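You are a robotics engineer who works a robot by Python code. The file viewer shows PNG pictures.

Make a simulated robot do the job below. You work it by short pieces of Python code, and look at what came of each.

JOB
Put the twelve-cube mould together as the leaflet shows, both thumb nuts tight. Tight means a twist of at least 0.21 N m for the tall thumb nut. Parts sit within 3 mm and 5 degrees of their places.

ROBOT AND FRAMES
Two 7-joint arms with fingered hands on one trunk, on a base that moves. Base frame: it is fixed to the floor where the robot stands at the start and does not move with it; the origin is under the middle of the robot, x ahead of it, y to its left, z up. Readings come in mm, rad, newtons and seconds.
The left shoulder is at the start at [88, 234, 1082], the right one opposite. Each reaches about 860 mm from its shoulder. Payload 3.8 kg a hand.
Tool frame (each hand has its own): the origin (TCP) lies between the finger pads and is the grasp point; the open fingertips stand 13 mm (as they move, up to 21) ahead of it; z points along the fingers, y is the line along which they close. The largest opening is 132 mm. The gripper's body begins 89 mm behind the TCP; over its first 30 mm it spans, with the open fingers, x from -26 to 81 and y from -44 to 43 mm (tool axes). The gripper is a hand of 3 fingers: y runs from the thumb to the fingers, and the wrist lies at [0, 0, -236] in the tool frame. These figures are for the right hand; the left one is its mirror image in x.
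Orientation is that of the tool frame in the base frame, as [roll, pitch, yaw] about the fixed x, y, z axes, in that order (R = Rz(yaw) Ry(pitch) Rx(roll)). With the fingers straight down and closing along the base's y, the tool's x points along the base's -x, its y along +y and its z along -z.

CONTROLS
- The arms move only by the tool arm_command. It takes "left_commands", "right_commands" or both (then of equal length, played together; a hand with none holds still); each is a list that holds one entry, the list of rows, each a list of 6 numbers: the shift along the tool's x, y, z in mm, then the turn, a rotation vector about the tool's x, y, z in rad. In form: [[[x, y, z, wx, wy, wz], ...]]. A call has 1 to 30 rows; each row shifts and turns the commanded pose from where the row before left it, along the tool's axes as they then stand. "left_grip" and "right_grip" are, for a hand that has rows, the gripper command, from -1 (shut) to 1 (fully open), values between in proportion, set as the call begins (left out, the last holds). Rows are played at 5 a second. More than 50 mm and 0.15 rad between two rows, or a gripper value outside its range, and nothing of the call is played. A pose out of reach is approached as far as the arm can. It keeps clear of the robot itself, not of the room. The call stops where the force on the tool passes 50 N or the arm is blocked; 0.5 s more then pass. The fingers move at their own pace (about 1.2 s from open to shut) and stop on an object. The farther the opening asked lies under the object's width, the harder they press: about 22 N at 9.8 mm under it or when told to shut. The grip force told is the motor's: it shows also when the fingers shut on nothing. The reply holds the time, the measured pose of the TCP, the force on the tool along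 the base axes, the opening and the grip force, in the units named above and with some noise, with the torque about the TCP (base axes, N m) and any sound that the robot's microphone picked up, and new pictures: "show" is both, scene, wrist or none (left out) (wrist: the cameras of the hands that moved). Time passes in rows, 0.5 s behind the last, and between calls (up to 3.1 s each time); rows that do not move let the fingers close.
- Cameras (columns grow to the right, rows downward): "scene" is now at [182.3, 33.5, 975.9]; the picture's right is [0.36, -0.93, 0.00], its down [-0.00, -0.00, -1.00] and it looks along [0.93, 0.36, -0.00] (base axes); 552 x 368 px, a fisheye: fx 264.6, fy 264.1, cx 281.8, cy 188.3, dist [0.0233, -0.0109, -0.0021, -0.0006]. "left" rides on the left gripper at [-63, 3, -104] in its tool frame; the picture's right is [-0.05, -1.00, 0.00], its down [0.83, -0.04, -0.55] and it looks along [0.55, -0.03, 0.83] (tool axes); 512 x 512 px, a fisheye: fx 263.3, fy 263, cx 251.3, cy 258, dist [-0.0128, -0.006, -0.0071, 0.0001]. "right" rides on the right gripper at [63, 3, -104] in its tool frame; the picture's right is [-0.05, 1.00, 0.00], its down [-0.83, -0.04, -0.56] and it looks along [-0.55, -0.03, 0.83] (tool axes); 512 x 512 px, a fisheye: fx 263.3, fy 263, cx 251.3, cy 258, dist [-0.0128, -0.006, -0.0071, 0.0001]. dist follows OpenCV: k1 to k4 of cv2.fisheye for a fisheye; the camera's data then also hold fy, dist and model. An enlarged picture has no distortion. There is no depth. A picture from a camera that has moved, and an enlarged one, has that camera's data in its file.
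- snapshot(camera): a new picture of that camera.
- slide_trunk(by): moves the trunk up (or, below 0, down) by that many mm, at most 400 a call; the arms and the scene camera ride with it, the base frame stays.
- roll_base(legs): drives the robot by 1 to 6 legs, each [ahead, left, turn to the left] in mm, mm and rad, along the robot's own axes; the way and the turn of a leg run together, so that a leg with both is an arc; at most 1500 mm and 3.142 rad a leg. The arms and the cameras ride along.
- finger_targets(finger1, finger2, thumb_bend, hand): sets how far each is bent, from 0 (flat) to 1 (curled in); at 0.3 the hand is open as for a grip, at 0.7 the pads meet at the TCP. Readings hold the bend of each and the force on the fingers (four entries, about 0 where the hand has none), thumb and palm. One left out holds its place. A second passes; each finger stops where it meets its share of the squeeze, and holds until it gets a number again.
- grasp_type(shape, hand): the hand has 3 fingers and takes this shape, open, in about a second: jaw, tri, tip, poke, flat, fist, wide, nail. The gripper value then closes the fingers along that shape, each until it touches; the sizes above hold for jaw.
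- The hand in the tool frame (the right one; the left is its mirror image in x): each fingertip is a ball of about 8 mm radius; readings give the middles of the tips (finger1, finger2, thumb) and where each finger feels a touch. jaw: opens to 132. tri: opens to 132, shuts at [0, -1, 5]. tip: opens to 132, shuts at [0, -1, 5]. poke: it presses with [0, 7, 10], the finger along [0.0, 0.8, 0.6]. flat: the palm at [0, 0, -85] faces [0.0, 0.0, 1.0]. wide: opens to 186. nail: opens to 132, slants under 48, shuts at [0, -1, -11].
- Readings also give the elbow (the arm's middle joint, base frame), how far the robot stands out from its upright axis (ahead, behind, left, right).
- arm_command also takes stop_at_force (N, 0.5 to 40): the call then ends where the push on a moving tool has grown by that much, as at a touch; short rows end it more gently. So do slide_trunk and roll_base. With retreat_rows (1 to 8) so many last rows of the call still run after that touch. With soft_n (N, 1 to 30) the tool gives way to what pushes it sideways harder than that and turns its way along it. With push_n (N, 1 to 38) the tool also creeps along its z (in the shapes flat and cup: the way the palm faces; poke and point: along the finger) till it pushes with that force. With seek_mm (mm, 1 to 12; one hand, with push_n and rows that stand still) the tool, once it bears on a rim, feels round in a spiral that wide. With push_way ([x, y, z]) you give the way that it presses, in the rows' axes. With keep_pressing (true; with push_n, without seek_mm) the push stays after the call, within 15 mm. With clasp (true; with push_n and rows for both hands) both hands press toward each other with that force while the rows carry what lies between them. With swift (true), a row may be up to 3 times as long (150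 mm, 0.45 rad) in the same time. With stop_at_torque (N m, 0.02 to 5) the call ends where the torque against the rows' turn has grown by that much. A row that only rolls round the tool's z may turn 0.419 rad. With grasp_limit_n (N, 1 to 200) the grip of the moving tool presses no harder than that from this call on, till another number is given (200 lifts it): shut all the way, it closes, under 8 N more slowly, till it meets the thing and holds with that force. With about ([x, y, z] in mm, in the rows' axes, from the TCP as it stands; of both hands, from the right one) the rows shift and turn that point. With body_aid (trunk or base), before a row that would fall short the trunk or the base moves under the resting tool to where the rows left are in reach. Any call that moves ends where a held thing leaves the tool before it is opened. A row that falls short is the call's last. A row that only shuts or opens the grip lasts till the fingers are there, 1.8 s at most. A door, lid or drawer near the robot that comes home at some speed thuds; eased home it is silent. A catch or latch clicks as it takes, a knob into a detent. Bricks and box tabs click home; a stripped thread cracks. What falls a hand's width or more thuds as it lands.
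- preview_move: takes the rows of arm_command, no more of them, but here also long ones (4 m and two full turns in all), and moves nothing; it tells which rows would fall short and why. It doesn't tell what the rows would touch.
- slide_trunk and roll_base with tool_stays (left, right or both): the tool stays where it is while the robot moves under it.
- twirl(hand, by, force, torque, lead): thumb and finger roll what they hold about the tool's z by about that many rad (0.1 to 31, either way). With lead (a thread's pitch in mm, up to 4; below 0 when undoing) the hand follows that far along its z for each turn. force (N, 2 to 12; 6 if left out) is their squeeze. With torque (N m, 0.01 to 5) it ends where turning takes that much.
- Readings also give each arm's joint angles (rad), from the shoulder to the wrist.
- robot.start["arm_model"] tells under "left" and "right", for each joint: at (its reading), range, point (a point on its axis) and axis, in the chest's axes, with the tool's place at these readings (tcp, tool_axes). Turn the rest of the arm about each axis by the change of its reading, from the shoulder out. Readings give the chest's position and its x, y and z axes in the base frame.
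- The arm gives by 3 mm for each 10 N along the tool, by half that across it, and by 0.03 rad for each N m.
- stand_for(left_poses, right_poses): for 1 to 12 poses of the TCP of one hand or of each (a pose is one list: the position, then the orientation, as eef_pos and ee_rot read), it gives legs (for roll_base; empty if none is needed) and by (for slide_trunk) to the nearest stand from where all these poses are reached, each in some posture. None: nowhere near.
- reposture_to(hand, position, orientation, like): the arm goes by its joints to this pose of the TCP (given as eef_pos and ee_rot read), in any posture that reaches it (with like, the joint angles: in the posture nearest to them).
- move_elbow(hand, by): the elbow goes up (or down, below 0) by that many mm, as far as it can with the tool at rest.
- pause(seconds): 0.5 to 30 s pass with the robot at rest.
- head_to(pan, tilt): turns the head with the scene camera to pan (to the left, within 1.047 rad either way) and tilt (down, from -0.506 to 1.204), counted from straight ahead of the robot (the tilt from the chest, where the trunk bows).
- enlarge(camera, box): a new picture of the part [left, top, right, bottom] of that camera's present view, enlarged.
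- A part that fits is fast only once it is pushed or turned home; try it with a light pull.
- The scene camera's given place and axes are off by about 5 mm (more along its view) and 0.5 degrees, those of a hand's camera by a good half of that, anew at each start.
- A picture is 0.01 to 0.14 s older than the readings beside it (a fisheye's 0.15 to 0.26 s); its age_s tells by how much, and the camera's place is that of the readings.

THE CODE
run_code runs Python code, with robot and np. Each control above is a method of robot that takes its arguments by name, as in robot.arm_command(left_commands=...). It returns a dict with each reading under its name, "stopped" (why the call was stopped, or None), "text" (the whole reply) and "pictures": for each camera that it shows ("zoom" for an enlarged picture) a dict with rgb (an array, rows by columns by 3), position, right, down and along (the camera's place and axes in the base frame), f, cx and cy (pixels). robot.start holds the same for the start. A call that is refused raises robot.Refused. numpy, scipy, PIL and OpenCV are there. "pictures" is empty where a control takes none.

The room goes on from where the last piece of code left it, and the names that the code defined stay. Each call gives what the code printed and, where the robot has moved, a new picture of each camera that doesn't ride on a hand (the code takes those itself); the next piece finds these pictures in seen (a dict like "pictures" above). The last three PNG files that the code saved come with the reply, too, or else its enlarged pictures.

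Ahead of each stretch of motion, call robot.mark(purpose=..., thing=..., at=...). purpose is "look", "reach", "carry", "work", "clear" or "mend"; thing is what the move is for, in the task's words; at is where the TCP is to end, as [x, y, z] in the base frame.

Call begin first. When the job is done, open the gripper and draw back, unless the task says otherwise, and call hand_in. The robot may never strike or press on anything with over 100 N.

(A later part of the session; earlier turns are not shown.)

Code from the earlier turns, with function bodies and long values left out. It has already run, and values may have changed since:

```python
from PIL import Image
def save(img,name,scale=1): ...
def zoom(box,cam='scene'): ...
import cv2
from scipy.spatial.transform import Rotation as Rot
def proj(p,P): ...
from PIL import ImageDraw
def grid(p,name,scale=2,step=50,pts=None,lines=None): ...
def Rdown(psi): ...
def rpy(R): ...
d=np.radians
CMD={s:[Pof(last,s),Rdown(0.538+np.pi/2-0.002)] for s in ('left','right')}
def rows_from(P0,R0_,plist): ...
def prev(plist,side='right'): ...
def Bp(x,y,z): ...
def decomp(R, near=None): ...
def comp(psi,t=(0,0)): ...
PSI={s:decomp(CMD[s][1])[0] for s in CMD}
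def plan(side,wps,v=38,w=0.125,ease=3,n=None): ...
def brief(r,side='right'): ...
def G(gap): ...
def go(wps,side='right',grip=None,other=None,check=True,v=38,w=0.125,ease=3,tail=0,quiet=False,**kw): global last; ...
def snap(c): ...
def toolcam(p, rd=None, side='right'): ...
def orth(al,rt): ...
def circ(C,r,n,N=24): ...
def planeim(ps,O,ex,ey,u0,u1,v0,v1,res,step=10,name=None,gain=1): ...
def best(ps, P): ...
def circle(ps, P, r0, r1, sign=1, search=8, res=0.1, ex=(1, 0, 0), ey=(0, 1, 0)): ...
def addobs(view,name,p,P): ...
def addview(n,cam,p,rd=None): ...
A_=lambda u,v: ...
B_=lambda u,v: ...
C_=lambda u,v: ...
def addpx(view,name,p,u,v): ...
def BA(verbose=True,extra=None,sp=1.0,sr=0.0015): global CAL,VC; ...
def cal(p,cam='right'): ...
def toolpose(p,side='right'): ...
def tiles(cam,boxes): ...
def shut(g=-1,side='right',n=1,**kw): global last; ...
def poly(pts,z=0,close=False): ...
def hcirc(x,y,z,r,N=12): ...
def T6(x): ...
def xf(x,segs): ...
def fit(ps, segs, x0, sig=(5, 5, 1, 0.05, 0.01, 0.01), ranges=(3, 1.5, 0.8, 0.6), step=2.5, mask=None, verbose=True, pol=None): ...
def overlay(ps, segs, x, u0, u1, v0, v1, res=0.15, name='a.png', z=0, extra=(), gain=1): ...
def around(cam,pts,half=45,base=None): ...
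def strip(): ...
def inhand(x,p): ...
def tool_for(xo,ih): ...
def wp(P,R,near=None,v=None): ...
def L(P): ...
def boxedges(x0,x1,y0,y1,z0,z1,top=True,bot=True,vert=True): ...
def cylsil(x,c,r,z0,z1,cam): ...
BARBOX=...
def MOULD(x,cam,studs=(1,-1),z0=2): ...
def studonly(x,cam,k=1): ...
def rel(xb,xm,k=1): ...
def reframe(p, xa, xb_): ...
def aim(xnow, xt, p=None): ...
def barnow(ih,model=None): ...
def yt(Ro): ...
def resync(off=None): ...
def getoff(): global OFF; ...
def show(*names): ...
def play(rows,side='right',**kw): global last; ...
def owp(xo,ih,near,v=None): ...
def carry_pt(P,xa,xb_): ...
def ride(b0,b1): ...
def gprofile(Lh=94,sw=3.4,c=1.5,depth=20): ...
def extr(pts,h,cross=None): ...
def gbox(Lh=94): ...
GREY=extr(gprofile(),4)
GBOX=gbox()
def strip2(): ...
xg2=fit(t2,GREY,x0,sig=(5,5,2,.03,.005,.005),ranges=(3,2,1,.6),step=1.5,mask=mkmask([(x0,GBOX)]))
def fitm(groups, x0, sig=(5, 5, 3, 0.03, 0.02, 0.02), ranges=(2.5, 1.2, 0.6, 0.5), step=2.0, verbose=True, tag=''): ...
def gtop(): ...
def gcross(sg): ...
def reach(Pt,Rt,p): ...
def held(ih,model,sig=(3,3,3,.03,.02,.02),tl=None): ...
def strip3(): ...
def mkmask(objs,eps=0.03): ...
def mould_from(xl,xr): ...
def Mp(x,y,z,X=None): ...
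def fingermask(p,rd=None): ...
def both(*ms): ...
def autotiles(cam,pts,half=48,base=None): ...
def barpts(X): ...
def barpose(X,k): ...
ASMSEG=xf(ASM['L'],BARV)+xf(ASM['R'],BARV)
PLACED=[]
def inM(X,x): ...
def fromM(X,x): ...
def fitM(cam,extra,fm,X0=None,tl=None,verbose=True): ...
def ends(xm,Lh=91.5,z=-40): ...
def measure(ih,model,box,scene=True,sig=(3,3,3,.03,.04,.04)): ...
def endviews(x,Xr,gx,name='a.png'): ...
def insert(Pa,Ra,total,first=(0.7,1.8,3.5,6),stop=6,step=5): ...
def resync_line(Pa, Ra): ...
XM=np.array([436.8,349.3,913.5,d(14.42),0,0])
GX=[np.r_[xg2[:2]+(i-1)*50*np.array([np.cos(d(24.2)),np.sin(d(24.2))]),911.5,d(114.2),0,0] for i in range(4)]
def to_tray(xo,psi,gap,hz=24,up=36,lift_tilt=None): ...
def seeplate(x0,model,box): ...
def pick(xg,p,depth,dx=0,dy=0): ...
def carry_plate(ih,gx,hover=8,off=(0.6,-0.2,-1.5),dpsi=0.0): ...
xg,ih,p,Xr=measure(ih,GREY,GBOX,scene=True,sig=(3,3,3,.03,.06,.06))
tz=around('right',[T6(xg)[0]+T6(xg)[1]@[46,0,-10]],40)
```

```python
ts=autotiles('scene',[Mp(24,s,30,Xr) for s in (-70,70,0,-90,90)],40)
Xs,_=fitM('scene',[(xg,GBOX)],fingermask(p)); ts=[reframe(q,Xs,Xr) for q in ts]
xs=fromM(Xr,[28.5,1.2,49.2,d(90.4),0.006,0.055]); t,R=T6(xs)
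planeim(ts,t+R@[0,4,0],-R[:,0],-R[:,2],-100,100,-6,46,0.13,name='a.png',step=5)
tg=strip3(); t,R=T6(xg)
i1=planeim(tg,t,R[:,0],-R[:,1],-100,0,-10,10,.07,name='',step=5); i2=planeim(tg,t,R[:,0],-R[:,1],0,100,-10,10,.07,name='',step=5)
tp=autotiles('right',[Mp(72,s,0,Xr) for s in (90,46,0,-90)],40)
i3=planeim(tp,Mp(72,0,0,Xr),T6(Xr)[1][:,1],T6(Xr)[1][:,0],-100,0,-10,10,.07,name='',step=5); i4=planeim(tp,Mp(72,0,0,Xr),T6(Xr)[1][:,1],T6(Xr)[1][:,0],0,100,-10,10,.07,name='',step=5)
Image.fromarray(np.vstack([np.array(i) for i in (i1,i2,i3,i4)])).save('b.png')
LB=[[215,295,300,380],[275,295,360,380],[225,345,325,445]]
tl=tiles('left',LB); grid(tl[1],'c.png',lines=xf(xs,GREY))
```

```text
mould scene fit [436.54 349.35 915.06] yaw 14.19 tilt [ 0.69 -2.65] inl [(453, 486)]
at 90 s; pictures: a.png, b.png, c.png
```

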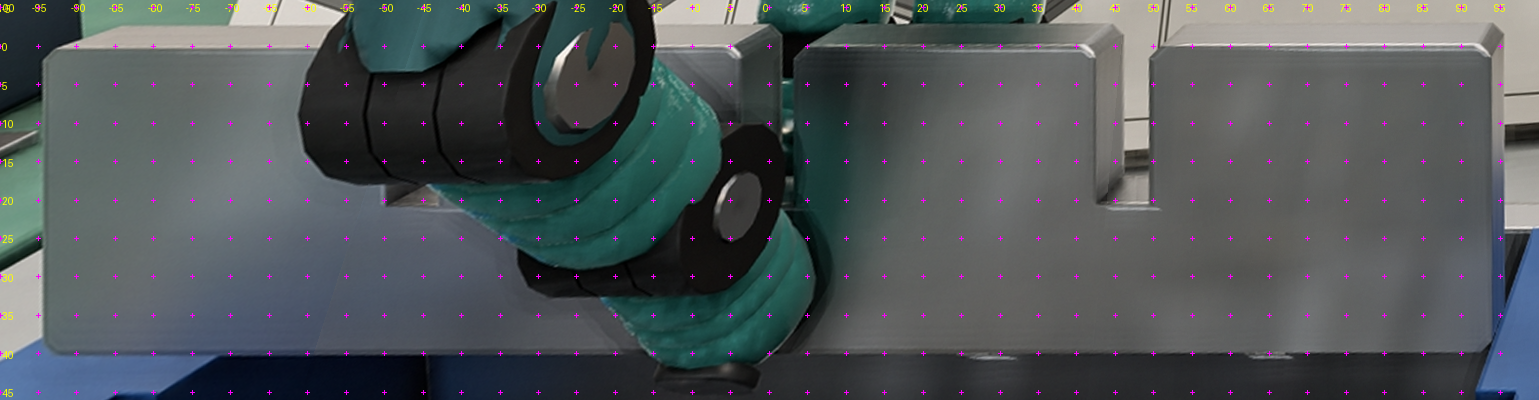

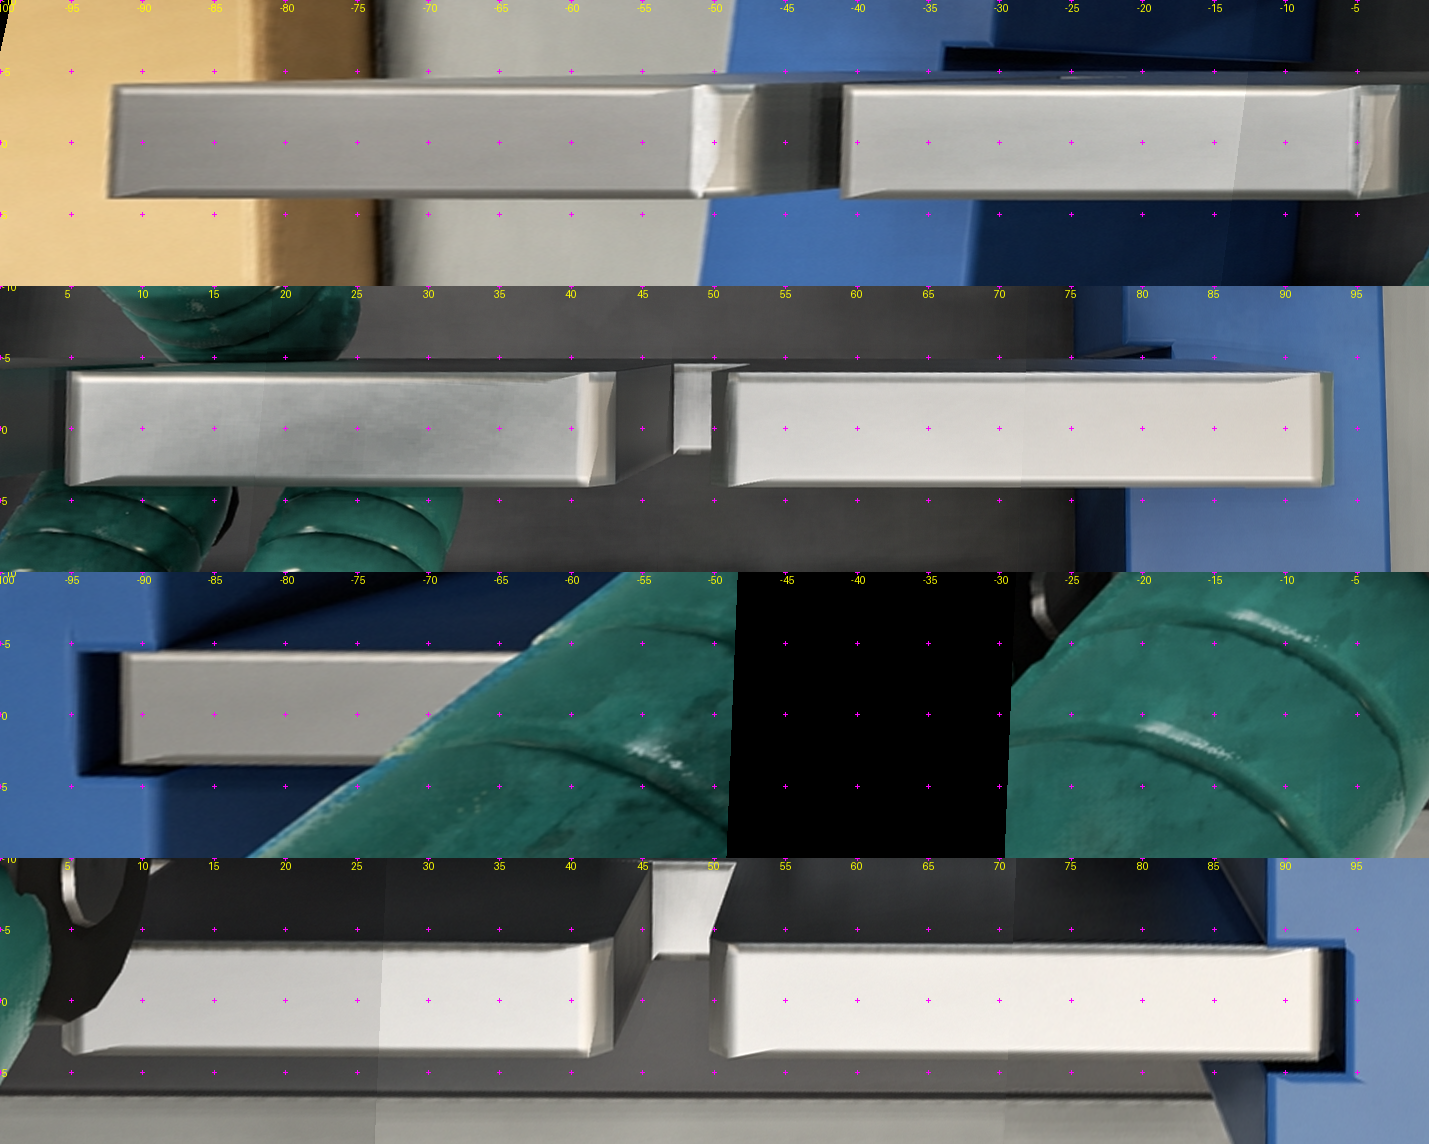

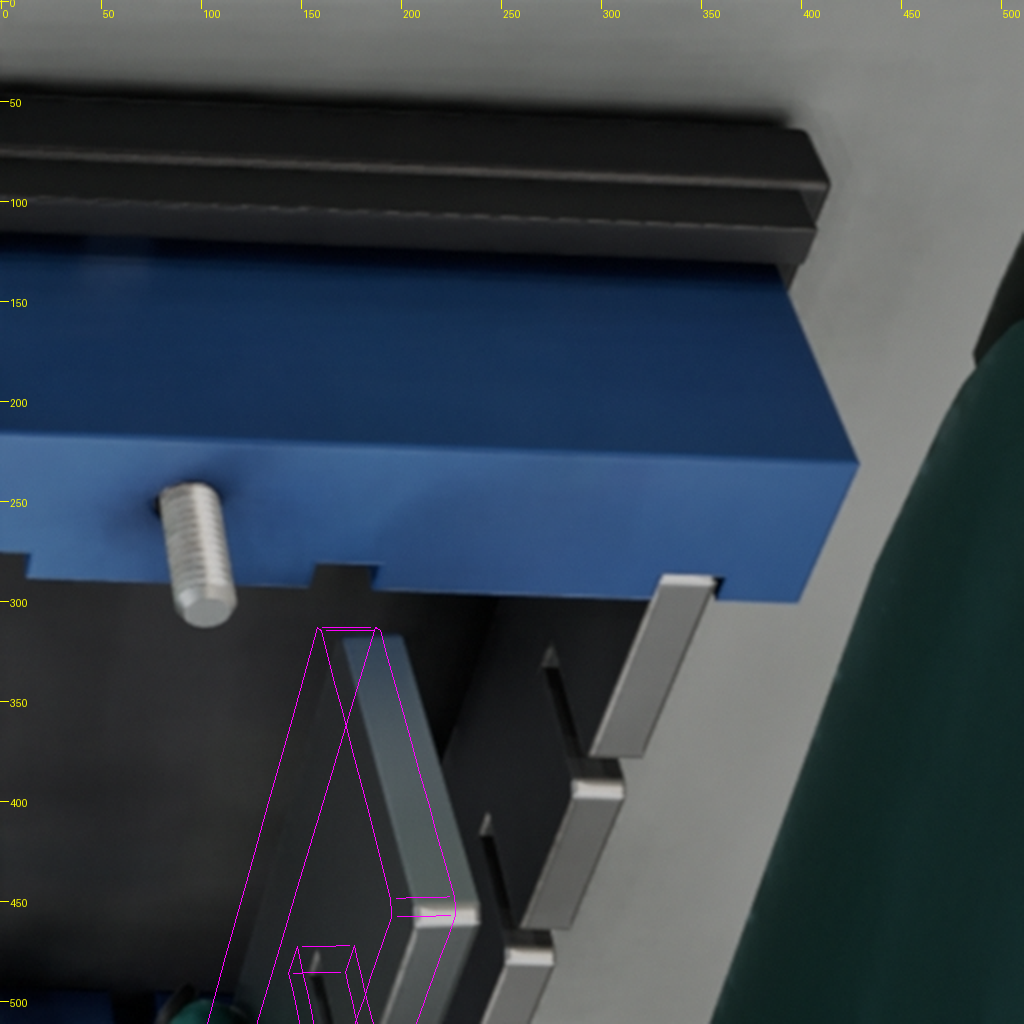

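```python
def gprofile(Lh=93.6,sw=3.4,c=1.5,depth=20.4):
    pts=[(-Lh,-40+c),(-Lh,-c),(-Lh+c,0)]
    for s in (-46,0,46): pts+=[(s-sw-c,0),(s-sw,-c),(s-sw,-depth),(s+sw,-depth),(s+sw,-c),(s+sw+c,0)]
    return pts+[(Lh-c,0),(Lh,-c),(Lh,-40+c),(Lh-c,-40),(-Lh+c,-40)]
def gbox(Lh=93.6): return [[-Lh,Lh,-4,4,-38.5,-20.4]]+[[a_,b_,-4,4,-21,-1.5] for a_,b_ in ((-Lh,-49.4),(-42.6,-3.4),(3.4,42.6),(49.4,Lh))]+[[a_+1.5,b_-1.5,-4,4,-21,0] for a_,b_ in ((-Lh,-49.4),(-42.6,-3.4),(3.4,42.6),(49.4,Lh))]+[[-Lh+1.5,Lh-1.5,-4,4,-40,-21]]
GREY=extr(gprofile(),4); GBOX=gbox(); PLACED[0]=(PLACED[0][0],GBOX)
def rep(tag,xm,Lh=91.5): print('   %s:'%tag,xm[:3],'yaw %.2f'%np.degrees(xm[3]),'tilt',xm[4:]*1000,'ends',*ends(xm,Lh))
def leftmask(q):
    # the left hand's own thumb and palm
    b=cal(snap('left'),'left')
    def m(W,_):
        u,v=proj(b,W); return v<412 and u<312+(410-v)*0.52
    return m
def measure(ih,model,box,Lh=91.5,each=False,sig=(3,3,3,.02,.04,.04)):
    p=snap('right'); P,R=toolpose(p); x0=np.r_[P+R@ih[0],yt(R@ih[1])]; fm=fingermask(p); tg=strip3()
    x=fitm([(tg,model,both(mkmask([(x0,box)]),fm))],x0,sig=sig,ranges=(3,1.5,.7),verbose=False)
    Xr,_=fitM('right',[(x,box)],fm,verbose=each); Xs,_=fitM('scene',[(x,box)],fm,verbose=each)
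    lm=leftmask(None); tl=tiles('left',LB); Xl,_=fitM('left',[(x,box)],both(fm,lm),tl=tl,verbose=each)
    t,R_=T6(x)
    tp=[reframe(q,Xs,Xr) for q in autotiles('scene',[t+R_@[s,0,-20] for s in (-70,70,0,-90,90)],40)]; tl=[reframe(q,Xl,Xr) for q in tl]
    def mk(x): return both(mkmask([(x,box),(barpose(Xr,1),BARBOX),(barpose(Xr,-1),BARBOX)]+[(fromM(Xr,y),b) for y,b in PLACED]),fm)
    m_=mk(x); x=fitm([(tg,model,m_),(tp,model,m_),(tl,model,both(m_,lm))],x,sig=(2,2,2,.01,.04,.04),ranges=(2.5,1.5,.8),verbose=False)
    m_=mk(x); x=fitm([(tg,model,m_),(tp,model,m_),(tl,model,both(m_,lm))],x,sig=(1,1,1,.01,.02,.02),ranges=(.8,.5,.4),tag='joint')
    rep('joint',inM(Xr,x),Lh)
    if each:
        for n,g in (('right',(tg,model,m_)),('scene',(tp,model,m_)),('left',(tl,model,both(m_,lm)))): rep(n,inM(Xr,fitm([g],x,sig=(.5,.5,.5,.003,.006,.006),ranges=(.6,.4),verbose=False)),Lh)
    global TL,TP,TG; TL,TP,TG=tl,tp,tg
    return x,inhand(x,p),p,Xr
import time; t0=time.time()
xg,ih,p,Xr=measure(ih,GREY,GBOX,each=True); print(time.time()-t0)
grid(TL[1],'a.png',lines=xf(xg,GREY)+xf(Xr,ASMSEG)); grid(tz[0],'b.png',lines=xf(xg,GREY))
```

```text
mould right fit [435.36 348.92 912.1 ] yaw 14.39 tilt [ 0.31 -4.37] inl [(356, 434)]
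mould scene fit [436.54 349.34 915.06] yaw 14.18 tilt [ 0.68 -2.7 ] inl [(453, 489)]
mould left fit [437.56 351.77 913.32] yaw 14.35 tilt [3.67 0.76] inl [(319, 388)]
joint fit [461.81 356.64 961.7 ] yaw 105.02 tilt [-5.49 41.79] inl [(199, 477), (341, 415), (215, 334)]
   joint: [27.74  0.87 49.48] yaw 90.63 tilt [ 5.85 46.13] ends [24.91 92.6  10.11] [ 26.89 -90.39   8.94]
   right: [28.12  0.71 49.56] yaw 90.36 tilt [ 8.6  47.57] ends [25.66 92.55 10.42] [ 26.77 -90.44   8.79]
   scene: [27.47  0.8  49.62] yaw 90.55 tilt [ 5.33 43.89] ends [24.86 92.51 10.18] [ 26.58 -90.48   9.13]
   left: [27.59  0.89 49.51] yaw 90.51 tilt [ 5.01 46.31] ends [24.94 92.58 10.05] [ 26.53 -90.41   9.06]
60.3097083568573
at 90 s; pictures: a.png, b.png
```

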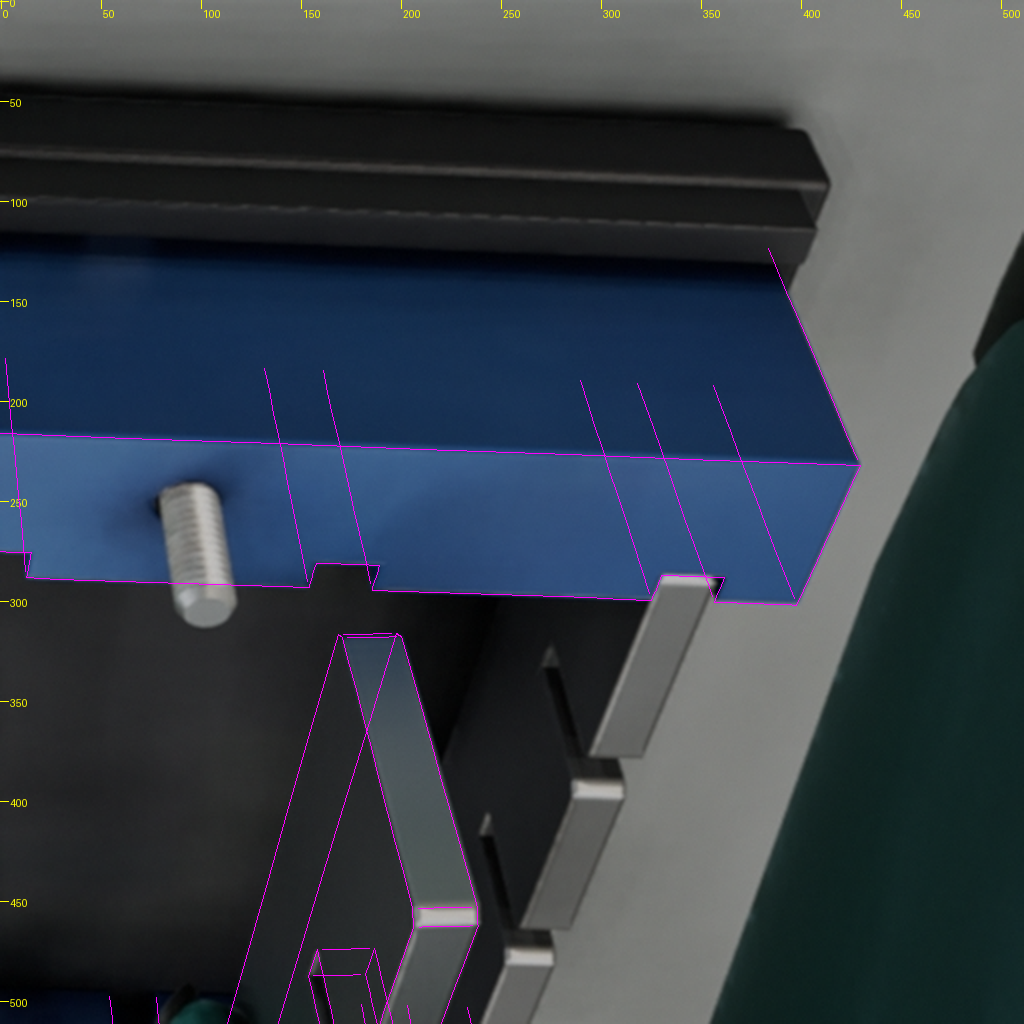

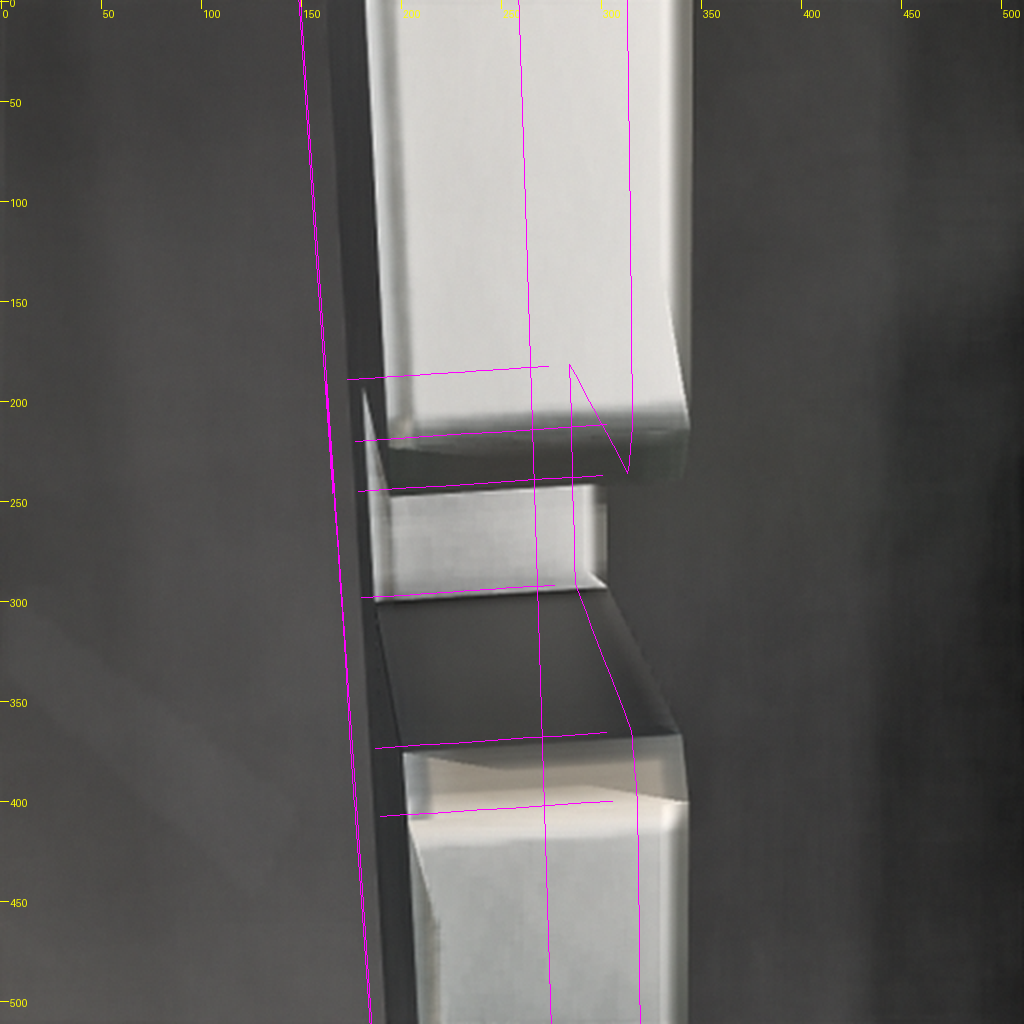

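```python
xm0=inM(Xr,xg)
def rightfit(x,model,box,fm,tg,Xr=None,rolls=None):
    for rg,sg in (((2.5,1.5,.8),(2,2,2,.01,.006,.006)),((.8,.5,.4),(1,1,1,.01,.01,.01))):
        x=fitm([(tg,model,both(mkmask([(x,box)]),fm))],x,sig=sg,ranges=rg,verbose=(rg[0]<1))
    return x
fm=fingermask(p)
x1=rightfit(fromM(Xr,[29,0.7,49.5,d(90.3),.007,.056]),GREY,GBOX,fm,TG); rep('right',inM(Xr,x1))
tz2=around('right',[T6(xg)[0]+T6(xg)[1]@[46,0,-10]],40); grid(tz2[0],'a.png',lines=xf(x1,GREY))
tb=around('right',[Mp(10,95,0,Xr)],50); grid(tb[0],'b.png',lines=xf(Xr,ASMSEG))
tb=around('right',[Mp(10,-95,0,Xr)],50); grid(tb[0],'c.png',lines=xf(Xr,ASMSEG))
print(tz[0]['position'],tz2[0]['position'],tz2[0]['age_s'],TL[0]['age_s'],TP[0]['age_s'])
```

```text
fit [463.13 356.54 961.1 ] yaw 104.75 tilt [-3.26 19.72] inl [(325, 479)]
   right: [29.    0.45 48.88] yaw 90.36 tilt [ 2.52 24.21] ends [27.46 92.05  9.13] [ 28.6  -90.95   8.64]
[ 444.82  417.79 1040.66] [ 444.82  417.79 1040.66] 0.156 0.193 0.219
at 90 s; pictures: a.png, b.png, c.png
```

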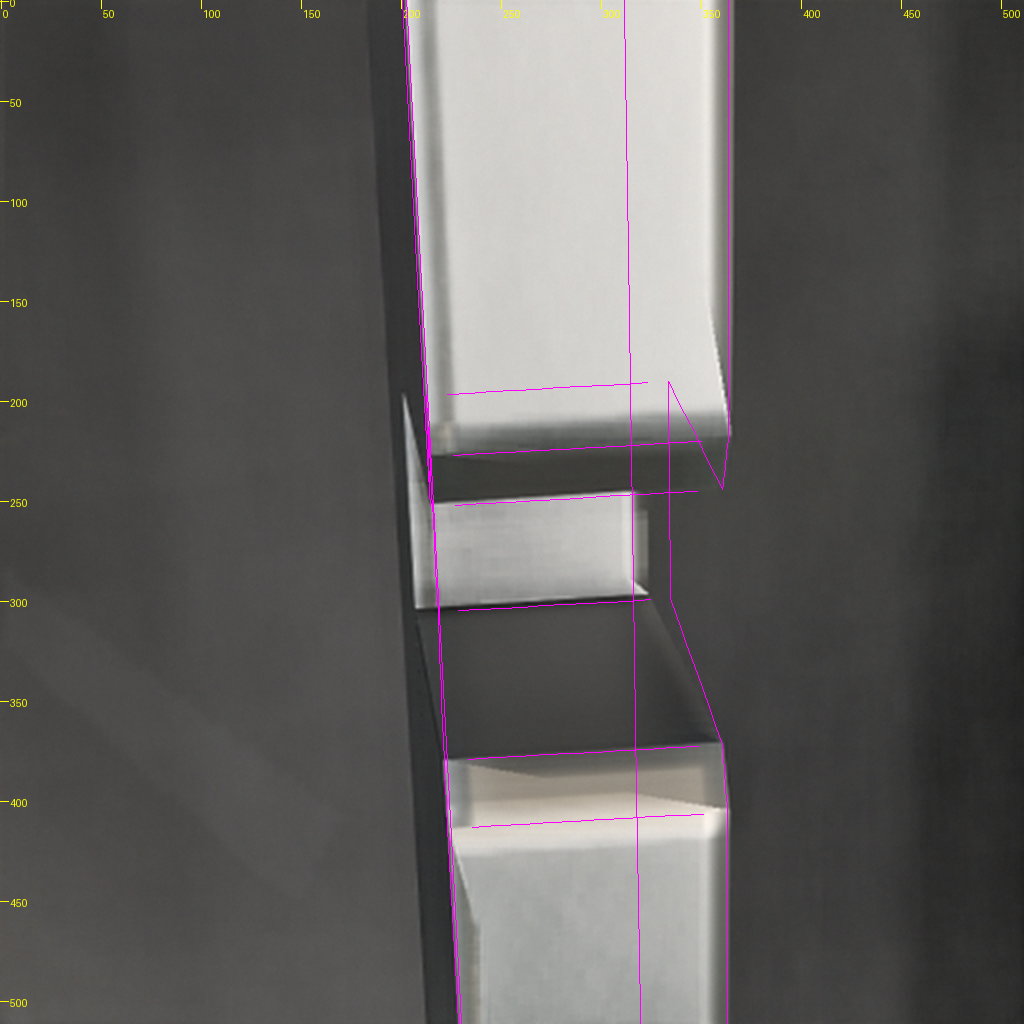

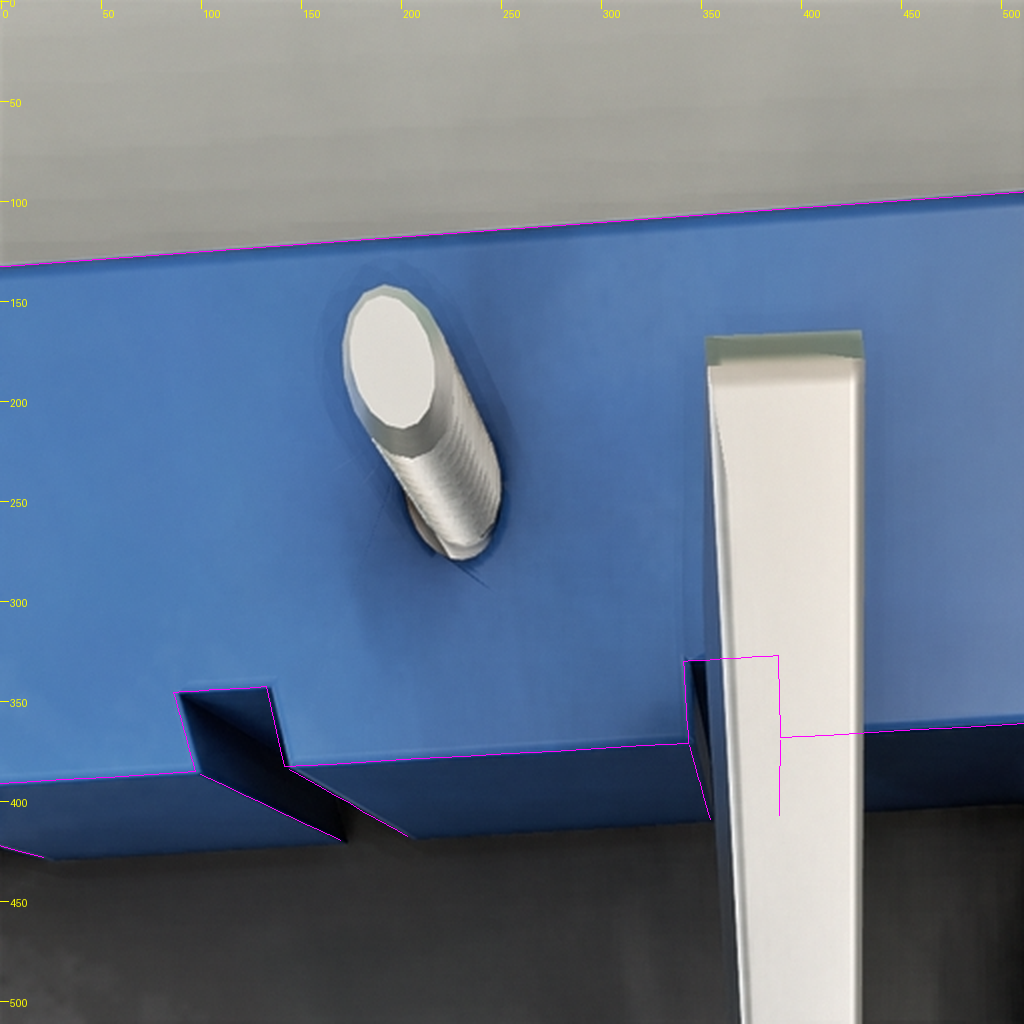

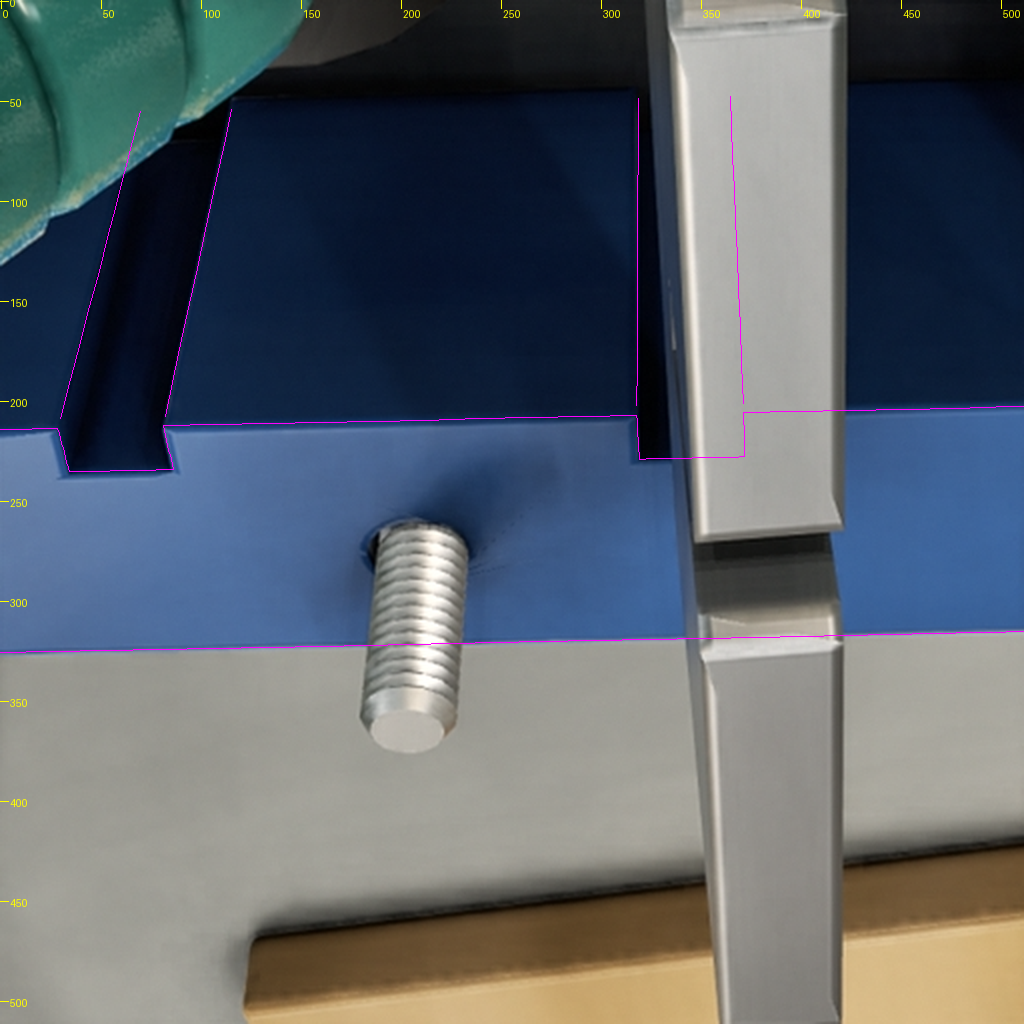

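```python
last=robot.pause(seconds=0.5); brief(last)
def rollscan(x,model,box,fm,tg,rolls):
    # score the roll about the top edge by the edges lower down
    t,R=T6(x); out=[]
    low=[(a,b) for a,b in model if a[2]<-15 and b[2]<-15 and abs(a[1]-b[1])<1e-6]+[(a,b) for a,b in model if abs(a[0]-b[0])<1e-6 and abs(a[2]-b[2])>10]
    for r_ in rolls:
        Rr=R@Rot.from_rotvec([r_,0,0]).as_matrix(); xx=np.r_[t,yt(Rr)]; m=both(mkmask([(xx,box)],eps=0.002),fm); sc=0
        for a,b in low:
            Ln=np.linalg.norm(b-a); n=max(2,int(Ln/3)); T=Rr@(b-a)/Ln
            for s in (np.arange(n)+.5)/n:
                W=t+Rr@(a+(b-a)*s)
                if not m(W,tg[0]): continue
                q=best(tg,W)
                if q is None: continue
                v=W-q['position']; nn=np.cross(v,T); nn/=np.linalg.norm(nn)
                uv=proj(q,W+np.array([[-.12],[.12]])*nn).astype(np.float32); c=cv2.remap(q['rgb'],uv[None,:,0],uv[None,:,1],cv2.INTER_LINEAR)[0].astype(float)
                sc+=min(np.linalg.norm(c[0]-c[1]),25)
        out.append(sc)
    return np.array(out)
p=snap('right'); fm=fingermask(p); TG=strip3(); Xr,_=fitM('right',[(xg,GBOX)],fm)
def gtop(Lh=93.6):
    s=[]
    for a_,b_ in ((-Lh+1.5,-50.9),(-41.1,-4.9),(4.9,41.1),(50.9,Lh-1.5)): s+=poly([(a_+1,3.97),(b_-1,3.97)],-.25)+poly([(a_+1,-3.97),(b_-1,-3.97)],-.25)
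    return s+[(np.array([x,-3,z]),np.array([x,3,z])) for x,z in ((Lh-.05,-1.6),(49.45,-1.5),(-Lh+1.45,-.1),(-41.1,-.05),(4.9,-.05))]
GTOP=gtop()
x1=fitm([(TG,GTOP,fm)],x1,sig=(2,2,2,.01,.005,.005),ranges=(2,1,.5)); rep('right top',inM(Xr,x1))
lm=leftmask(None); tl=tiles('left',LB); Xl,_=fitM('left',[(x1,GBOX)],both(fm,lm),tl=tl); tl=[reframe(q,Xl,Xr) for q in tl]
xl_=fitm([(tl,GREY,both(mkmask([(xg,GBOX),(barpose(Xr,1),BARBOX)]),fm,lm))],fromM(Xr,[28.3,.6,49.2,d(90.4),.006,.05]),sig=(2,1,1,.004,.006,.03),ranges=(2,1.2,.6)); rep('left',inM(Xr,xl_))
grid(tl[1],'a.png',lines=xf(xl_,GREY)+xf(Xr,ASMSEG))
tz2=around('right',[T6(xg)[0]+T6(xg)[1]@[46,0,-10]],40); grid(tz2[0],'b.png',lines=xf(xl_,GREY))
```

```text
right t 90.2 stop None P [460.4 357.8 938.3] dP [ 2.13  0.88 -1.75] psi 14.74 tilt [-2.34  1.03] F [-0.2, 0.2, -4.6] T [0.01, 0.04, 0.01] gap 3.6 gf 22.3
   ff [10.1, 10.2, 0.0, 0.0, 20.2, 0.0] tips [[11.5, 11.0, 4.8], [-11.9, 10.5, 5.4], [0.2, -8.0, 3.9]] q [1.674, 0.363, -1.293, 1.449, 1.543, -1.546, 1.696] trunk [-476.0, 5.0]
   > right_touch: [[12.7, 5.9, 5.4], [-10.8, 5.3, 5.0], [0.0, -1.8, 3.6]]
mould right fit [435.38 348.73 912.8 ] yaw 14.40 tilt [-0.44 -4.29] inl [(346, 413)]
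 fit [462.59 356.42 960.85] yaw 104.75 tilt [-5.12 19.58] inl [(123, 173)]
   right top: [28.47  0.61 47.93] yaw 90.36 tilt [ 1.4  24.28] ends [26.93 92.17  8.08] [ 28.06 -90.83   7.8 ]
mould left fit [437.52 351.85 913.27] yaw 14.33 tilt [3.35 0.89] inl [(321, 386)]
 fit [461.49 356.59 961.58] yaw 104.83 tilt [-7.14 34.28] inl [(149, 206)]
   left: [27.44  1.05 48.66] yaw 90.43 tilt [ 3.1  39.01] ends [25.2  92.67  9.  ] [ 26.57 -90.32   8.38]
at 90 s; pictures: scene, a.png, b.png
```

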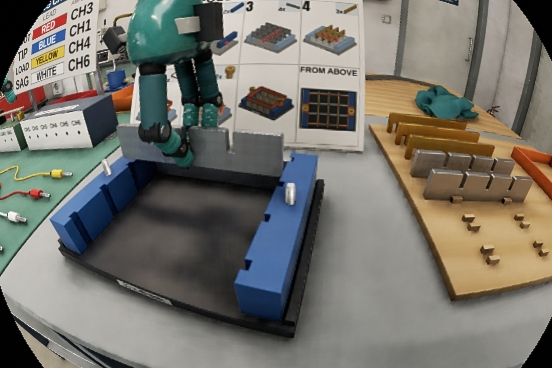

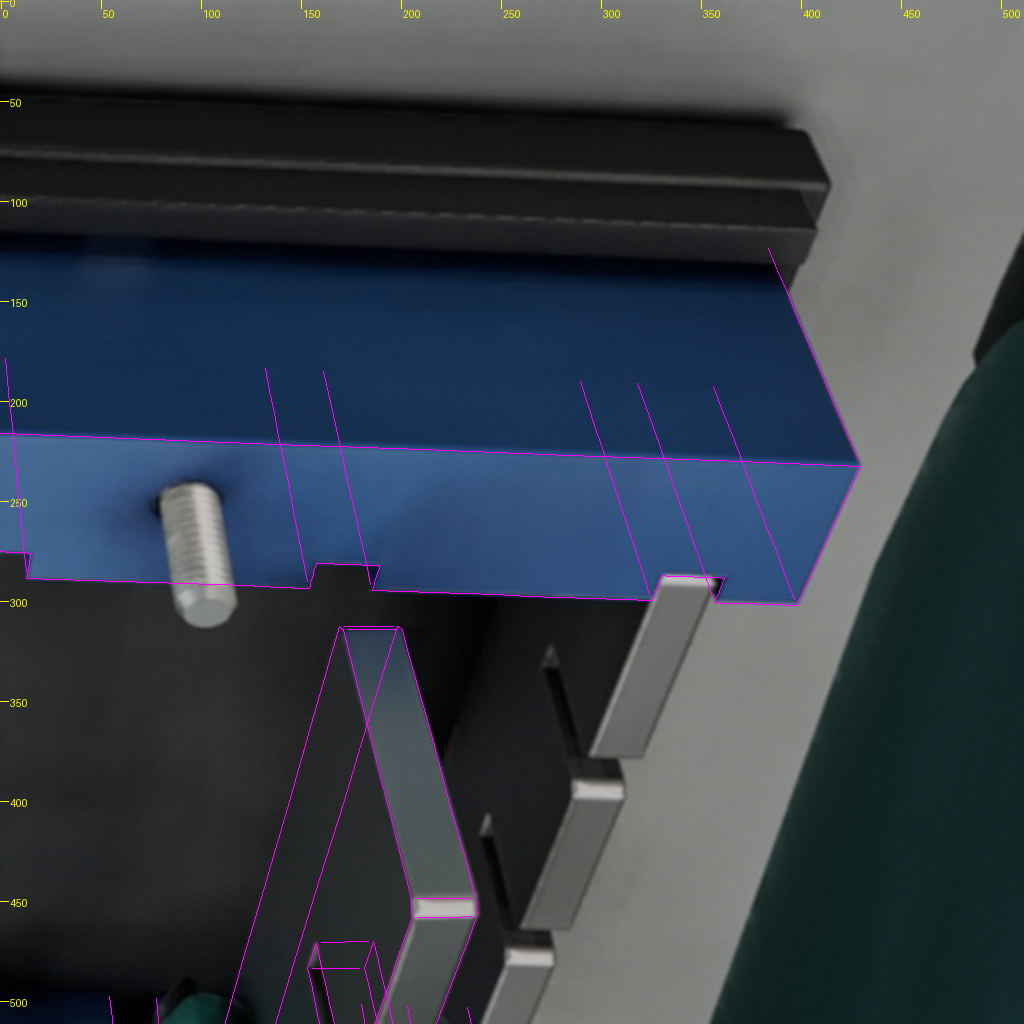

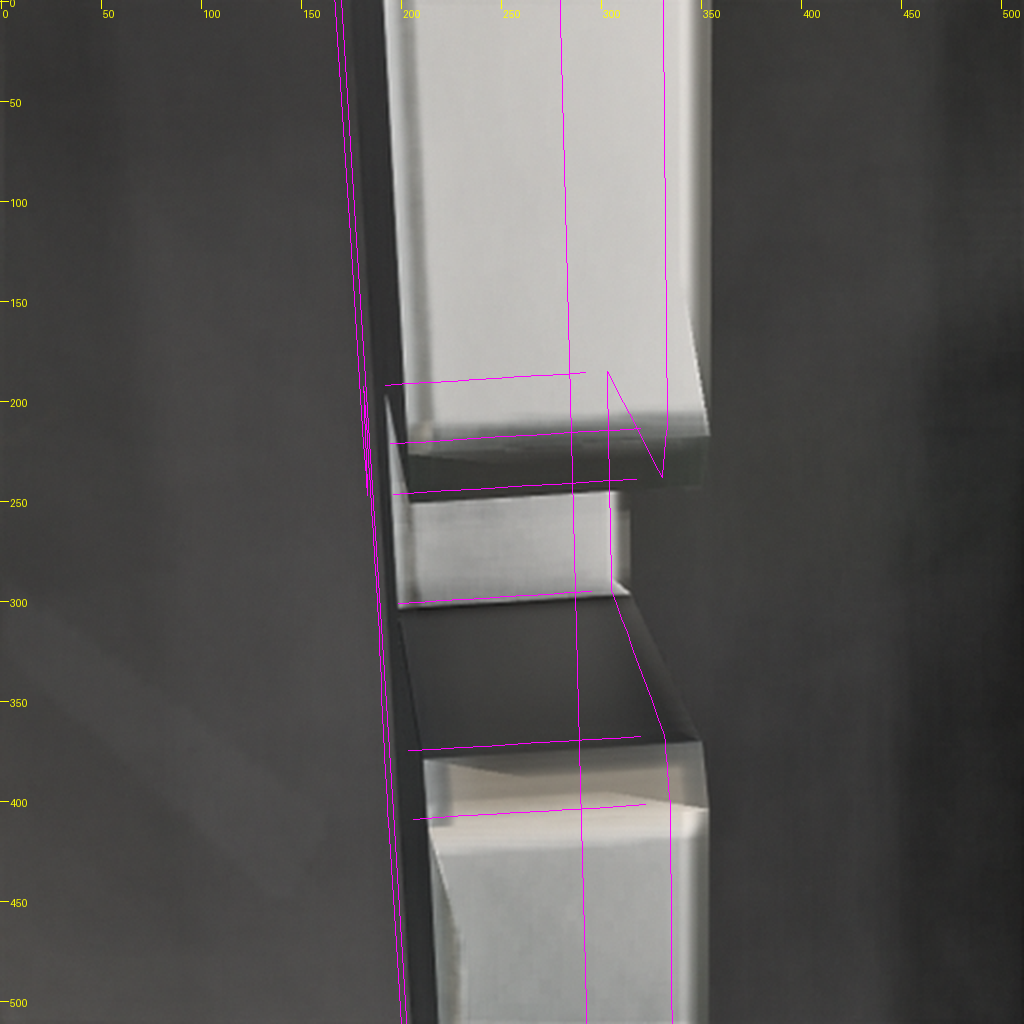

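```python
Xs,_=fitM('scene',[(x1,GBOX)],fm)
ims=[]
t,R=T6(x1)
for C,half in ((t+R@[92,0,0],14),(Mp(0,105.9,17.3,Xr),14)):
    row=[]
    for cam,X in (('right',Xr),('scene',Xs),('left',Xl)):
        b=reframe(cal(snap(cam),cam),X,Xr); u,v=proj(b,C); H,W=b['rgb'].shape[:2]; v=max(v,20)
        q=reframe(cal(zoom([u-20,v-20,u+20,v+20],cam),cam),X,Xr)
        uc,vc=proj(q,C); vv=C-q['position']; s=q['f']/(vv@q['along'])*0.06
        M=np.array([[s,0,uc-200*s],[0,s,vc-200*s]]); cr=cv2.warpAffine(q['rgb'],M,(400,400),flags=cv2.INTER_CUBIC|cv2.WARP_INVERSE_MAP)
        im=Image.fromarray(cr); dd=ImageDraw.Draw(im)
        for A,B in xf(x1,GREY)+xf(Xr,hcirc(0,105.9,17.3,3)+ASMSEG):
            dd.line([tuple((proj(q,Z)-M[:,2])/s) for Z in (A,B)],fill=(255,0,255))
        row.append(np.array(im)); print(cam,inM(Xr,np.r_[q['position'],0,0,0])[:3],q['f'],q['cx'],q['cy'])
    ims.append(np.hstack(row))
save(np.vstack(ims),'a.png')
```

```text
mould scene fit [436.55 349.45 915.05] yaw 14.19 tilt [ 0.73 -2.86] inl [(456, 488)]
right [ 26.52  64.33 127.74] 1080.3 244.6 1720.0
scene [-171.39 -137.66  138.24] 2059.2 1758.2 863.9
left [-72.99 392.69 220.94] 1910.0 -253.8 -704.0
right [ 26.52  64.33 127.74] 870.4 626.9 1492.6
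scene [-171.39 -137.66  138.24] 2059.2 1928.3 544.3
left [-72.99 392.69 220.94] 1910.0 -68.3 -479.8
at 90 s; pictures: a.png
```

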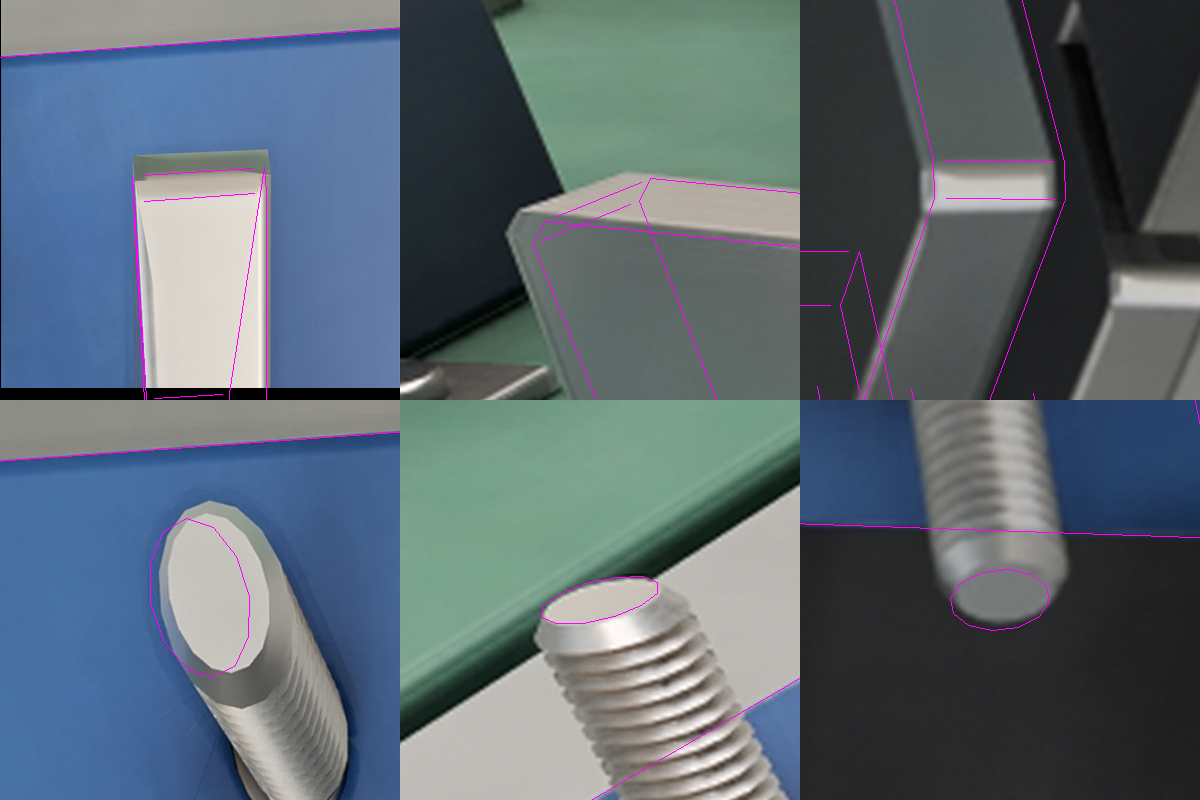

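```python
C=Mp(0,105.9,17.3,Xr); b=cal(snap('right')); u,v=proj(b,C); print(u,v); ims=[]
for box in ([u-20,0,u+20,40],[u-30,0,u+30,60],[u-50,0,u+50,100],[u-20,0,u+80,100],[u-100,0,u+100,200]):
    q=cal(zoom(box)) if False else cal(zoom(box,'right'))
    t,R=T6(Xr); ims.append(planeim([q],Mp(0,105.9,0,Xr),R[:,0],-R[:,1],-35,35,-15,20,0.1,name='',step=5)); print(q['f'],q['cx'],q['cy'])
ims.append(planeim([b],Mp(0,105.9,0,Xr),R[:,0],-R[:,1],-35,35,-15,20,0.1,name='',step=5))
Image.fromarray(np.vstack([np.hstack([np.array(i) for i in ims[k:k+2]]) for k in (0,2,4)])).save('a.png')
print(inM(Xr,np.r_[C+(C-b['position'])*17.3/(127.74-17.3),0,0,0])[:3])
```

```text
181.95174569707962 21.50514023139334
849.9 621.2 1481.2
621.8 528.8 1110.9
248.5 532.8 532.8
486.7 386.4 848.0
219.3 470.1 470.1
[ -4.15 112.41  -0.  ]
at 90 s; pictures: a.png
```

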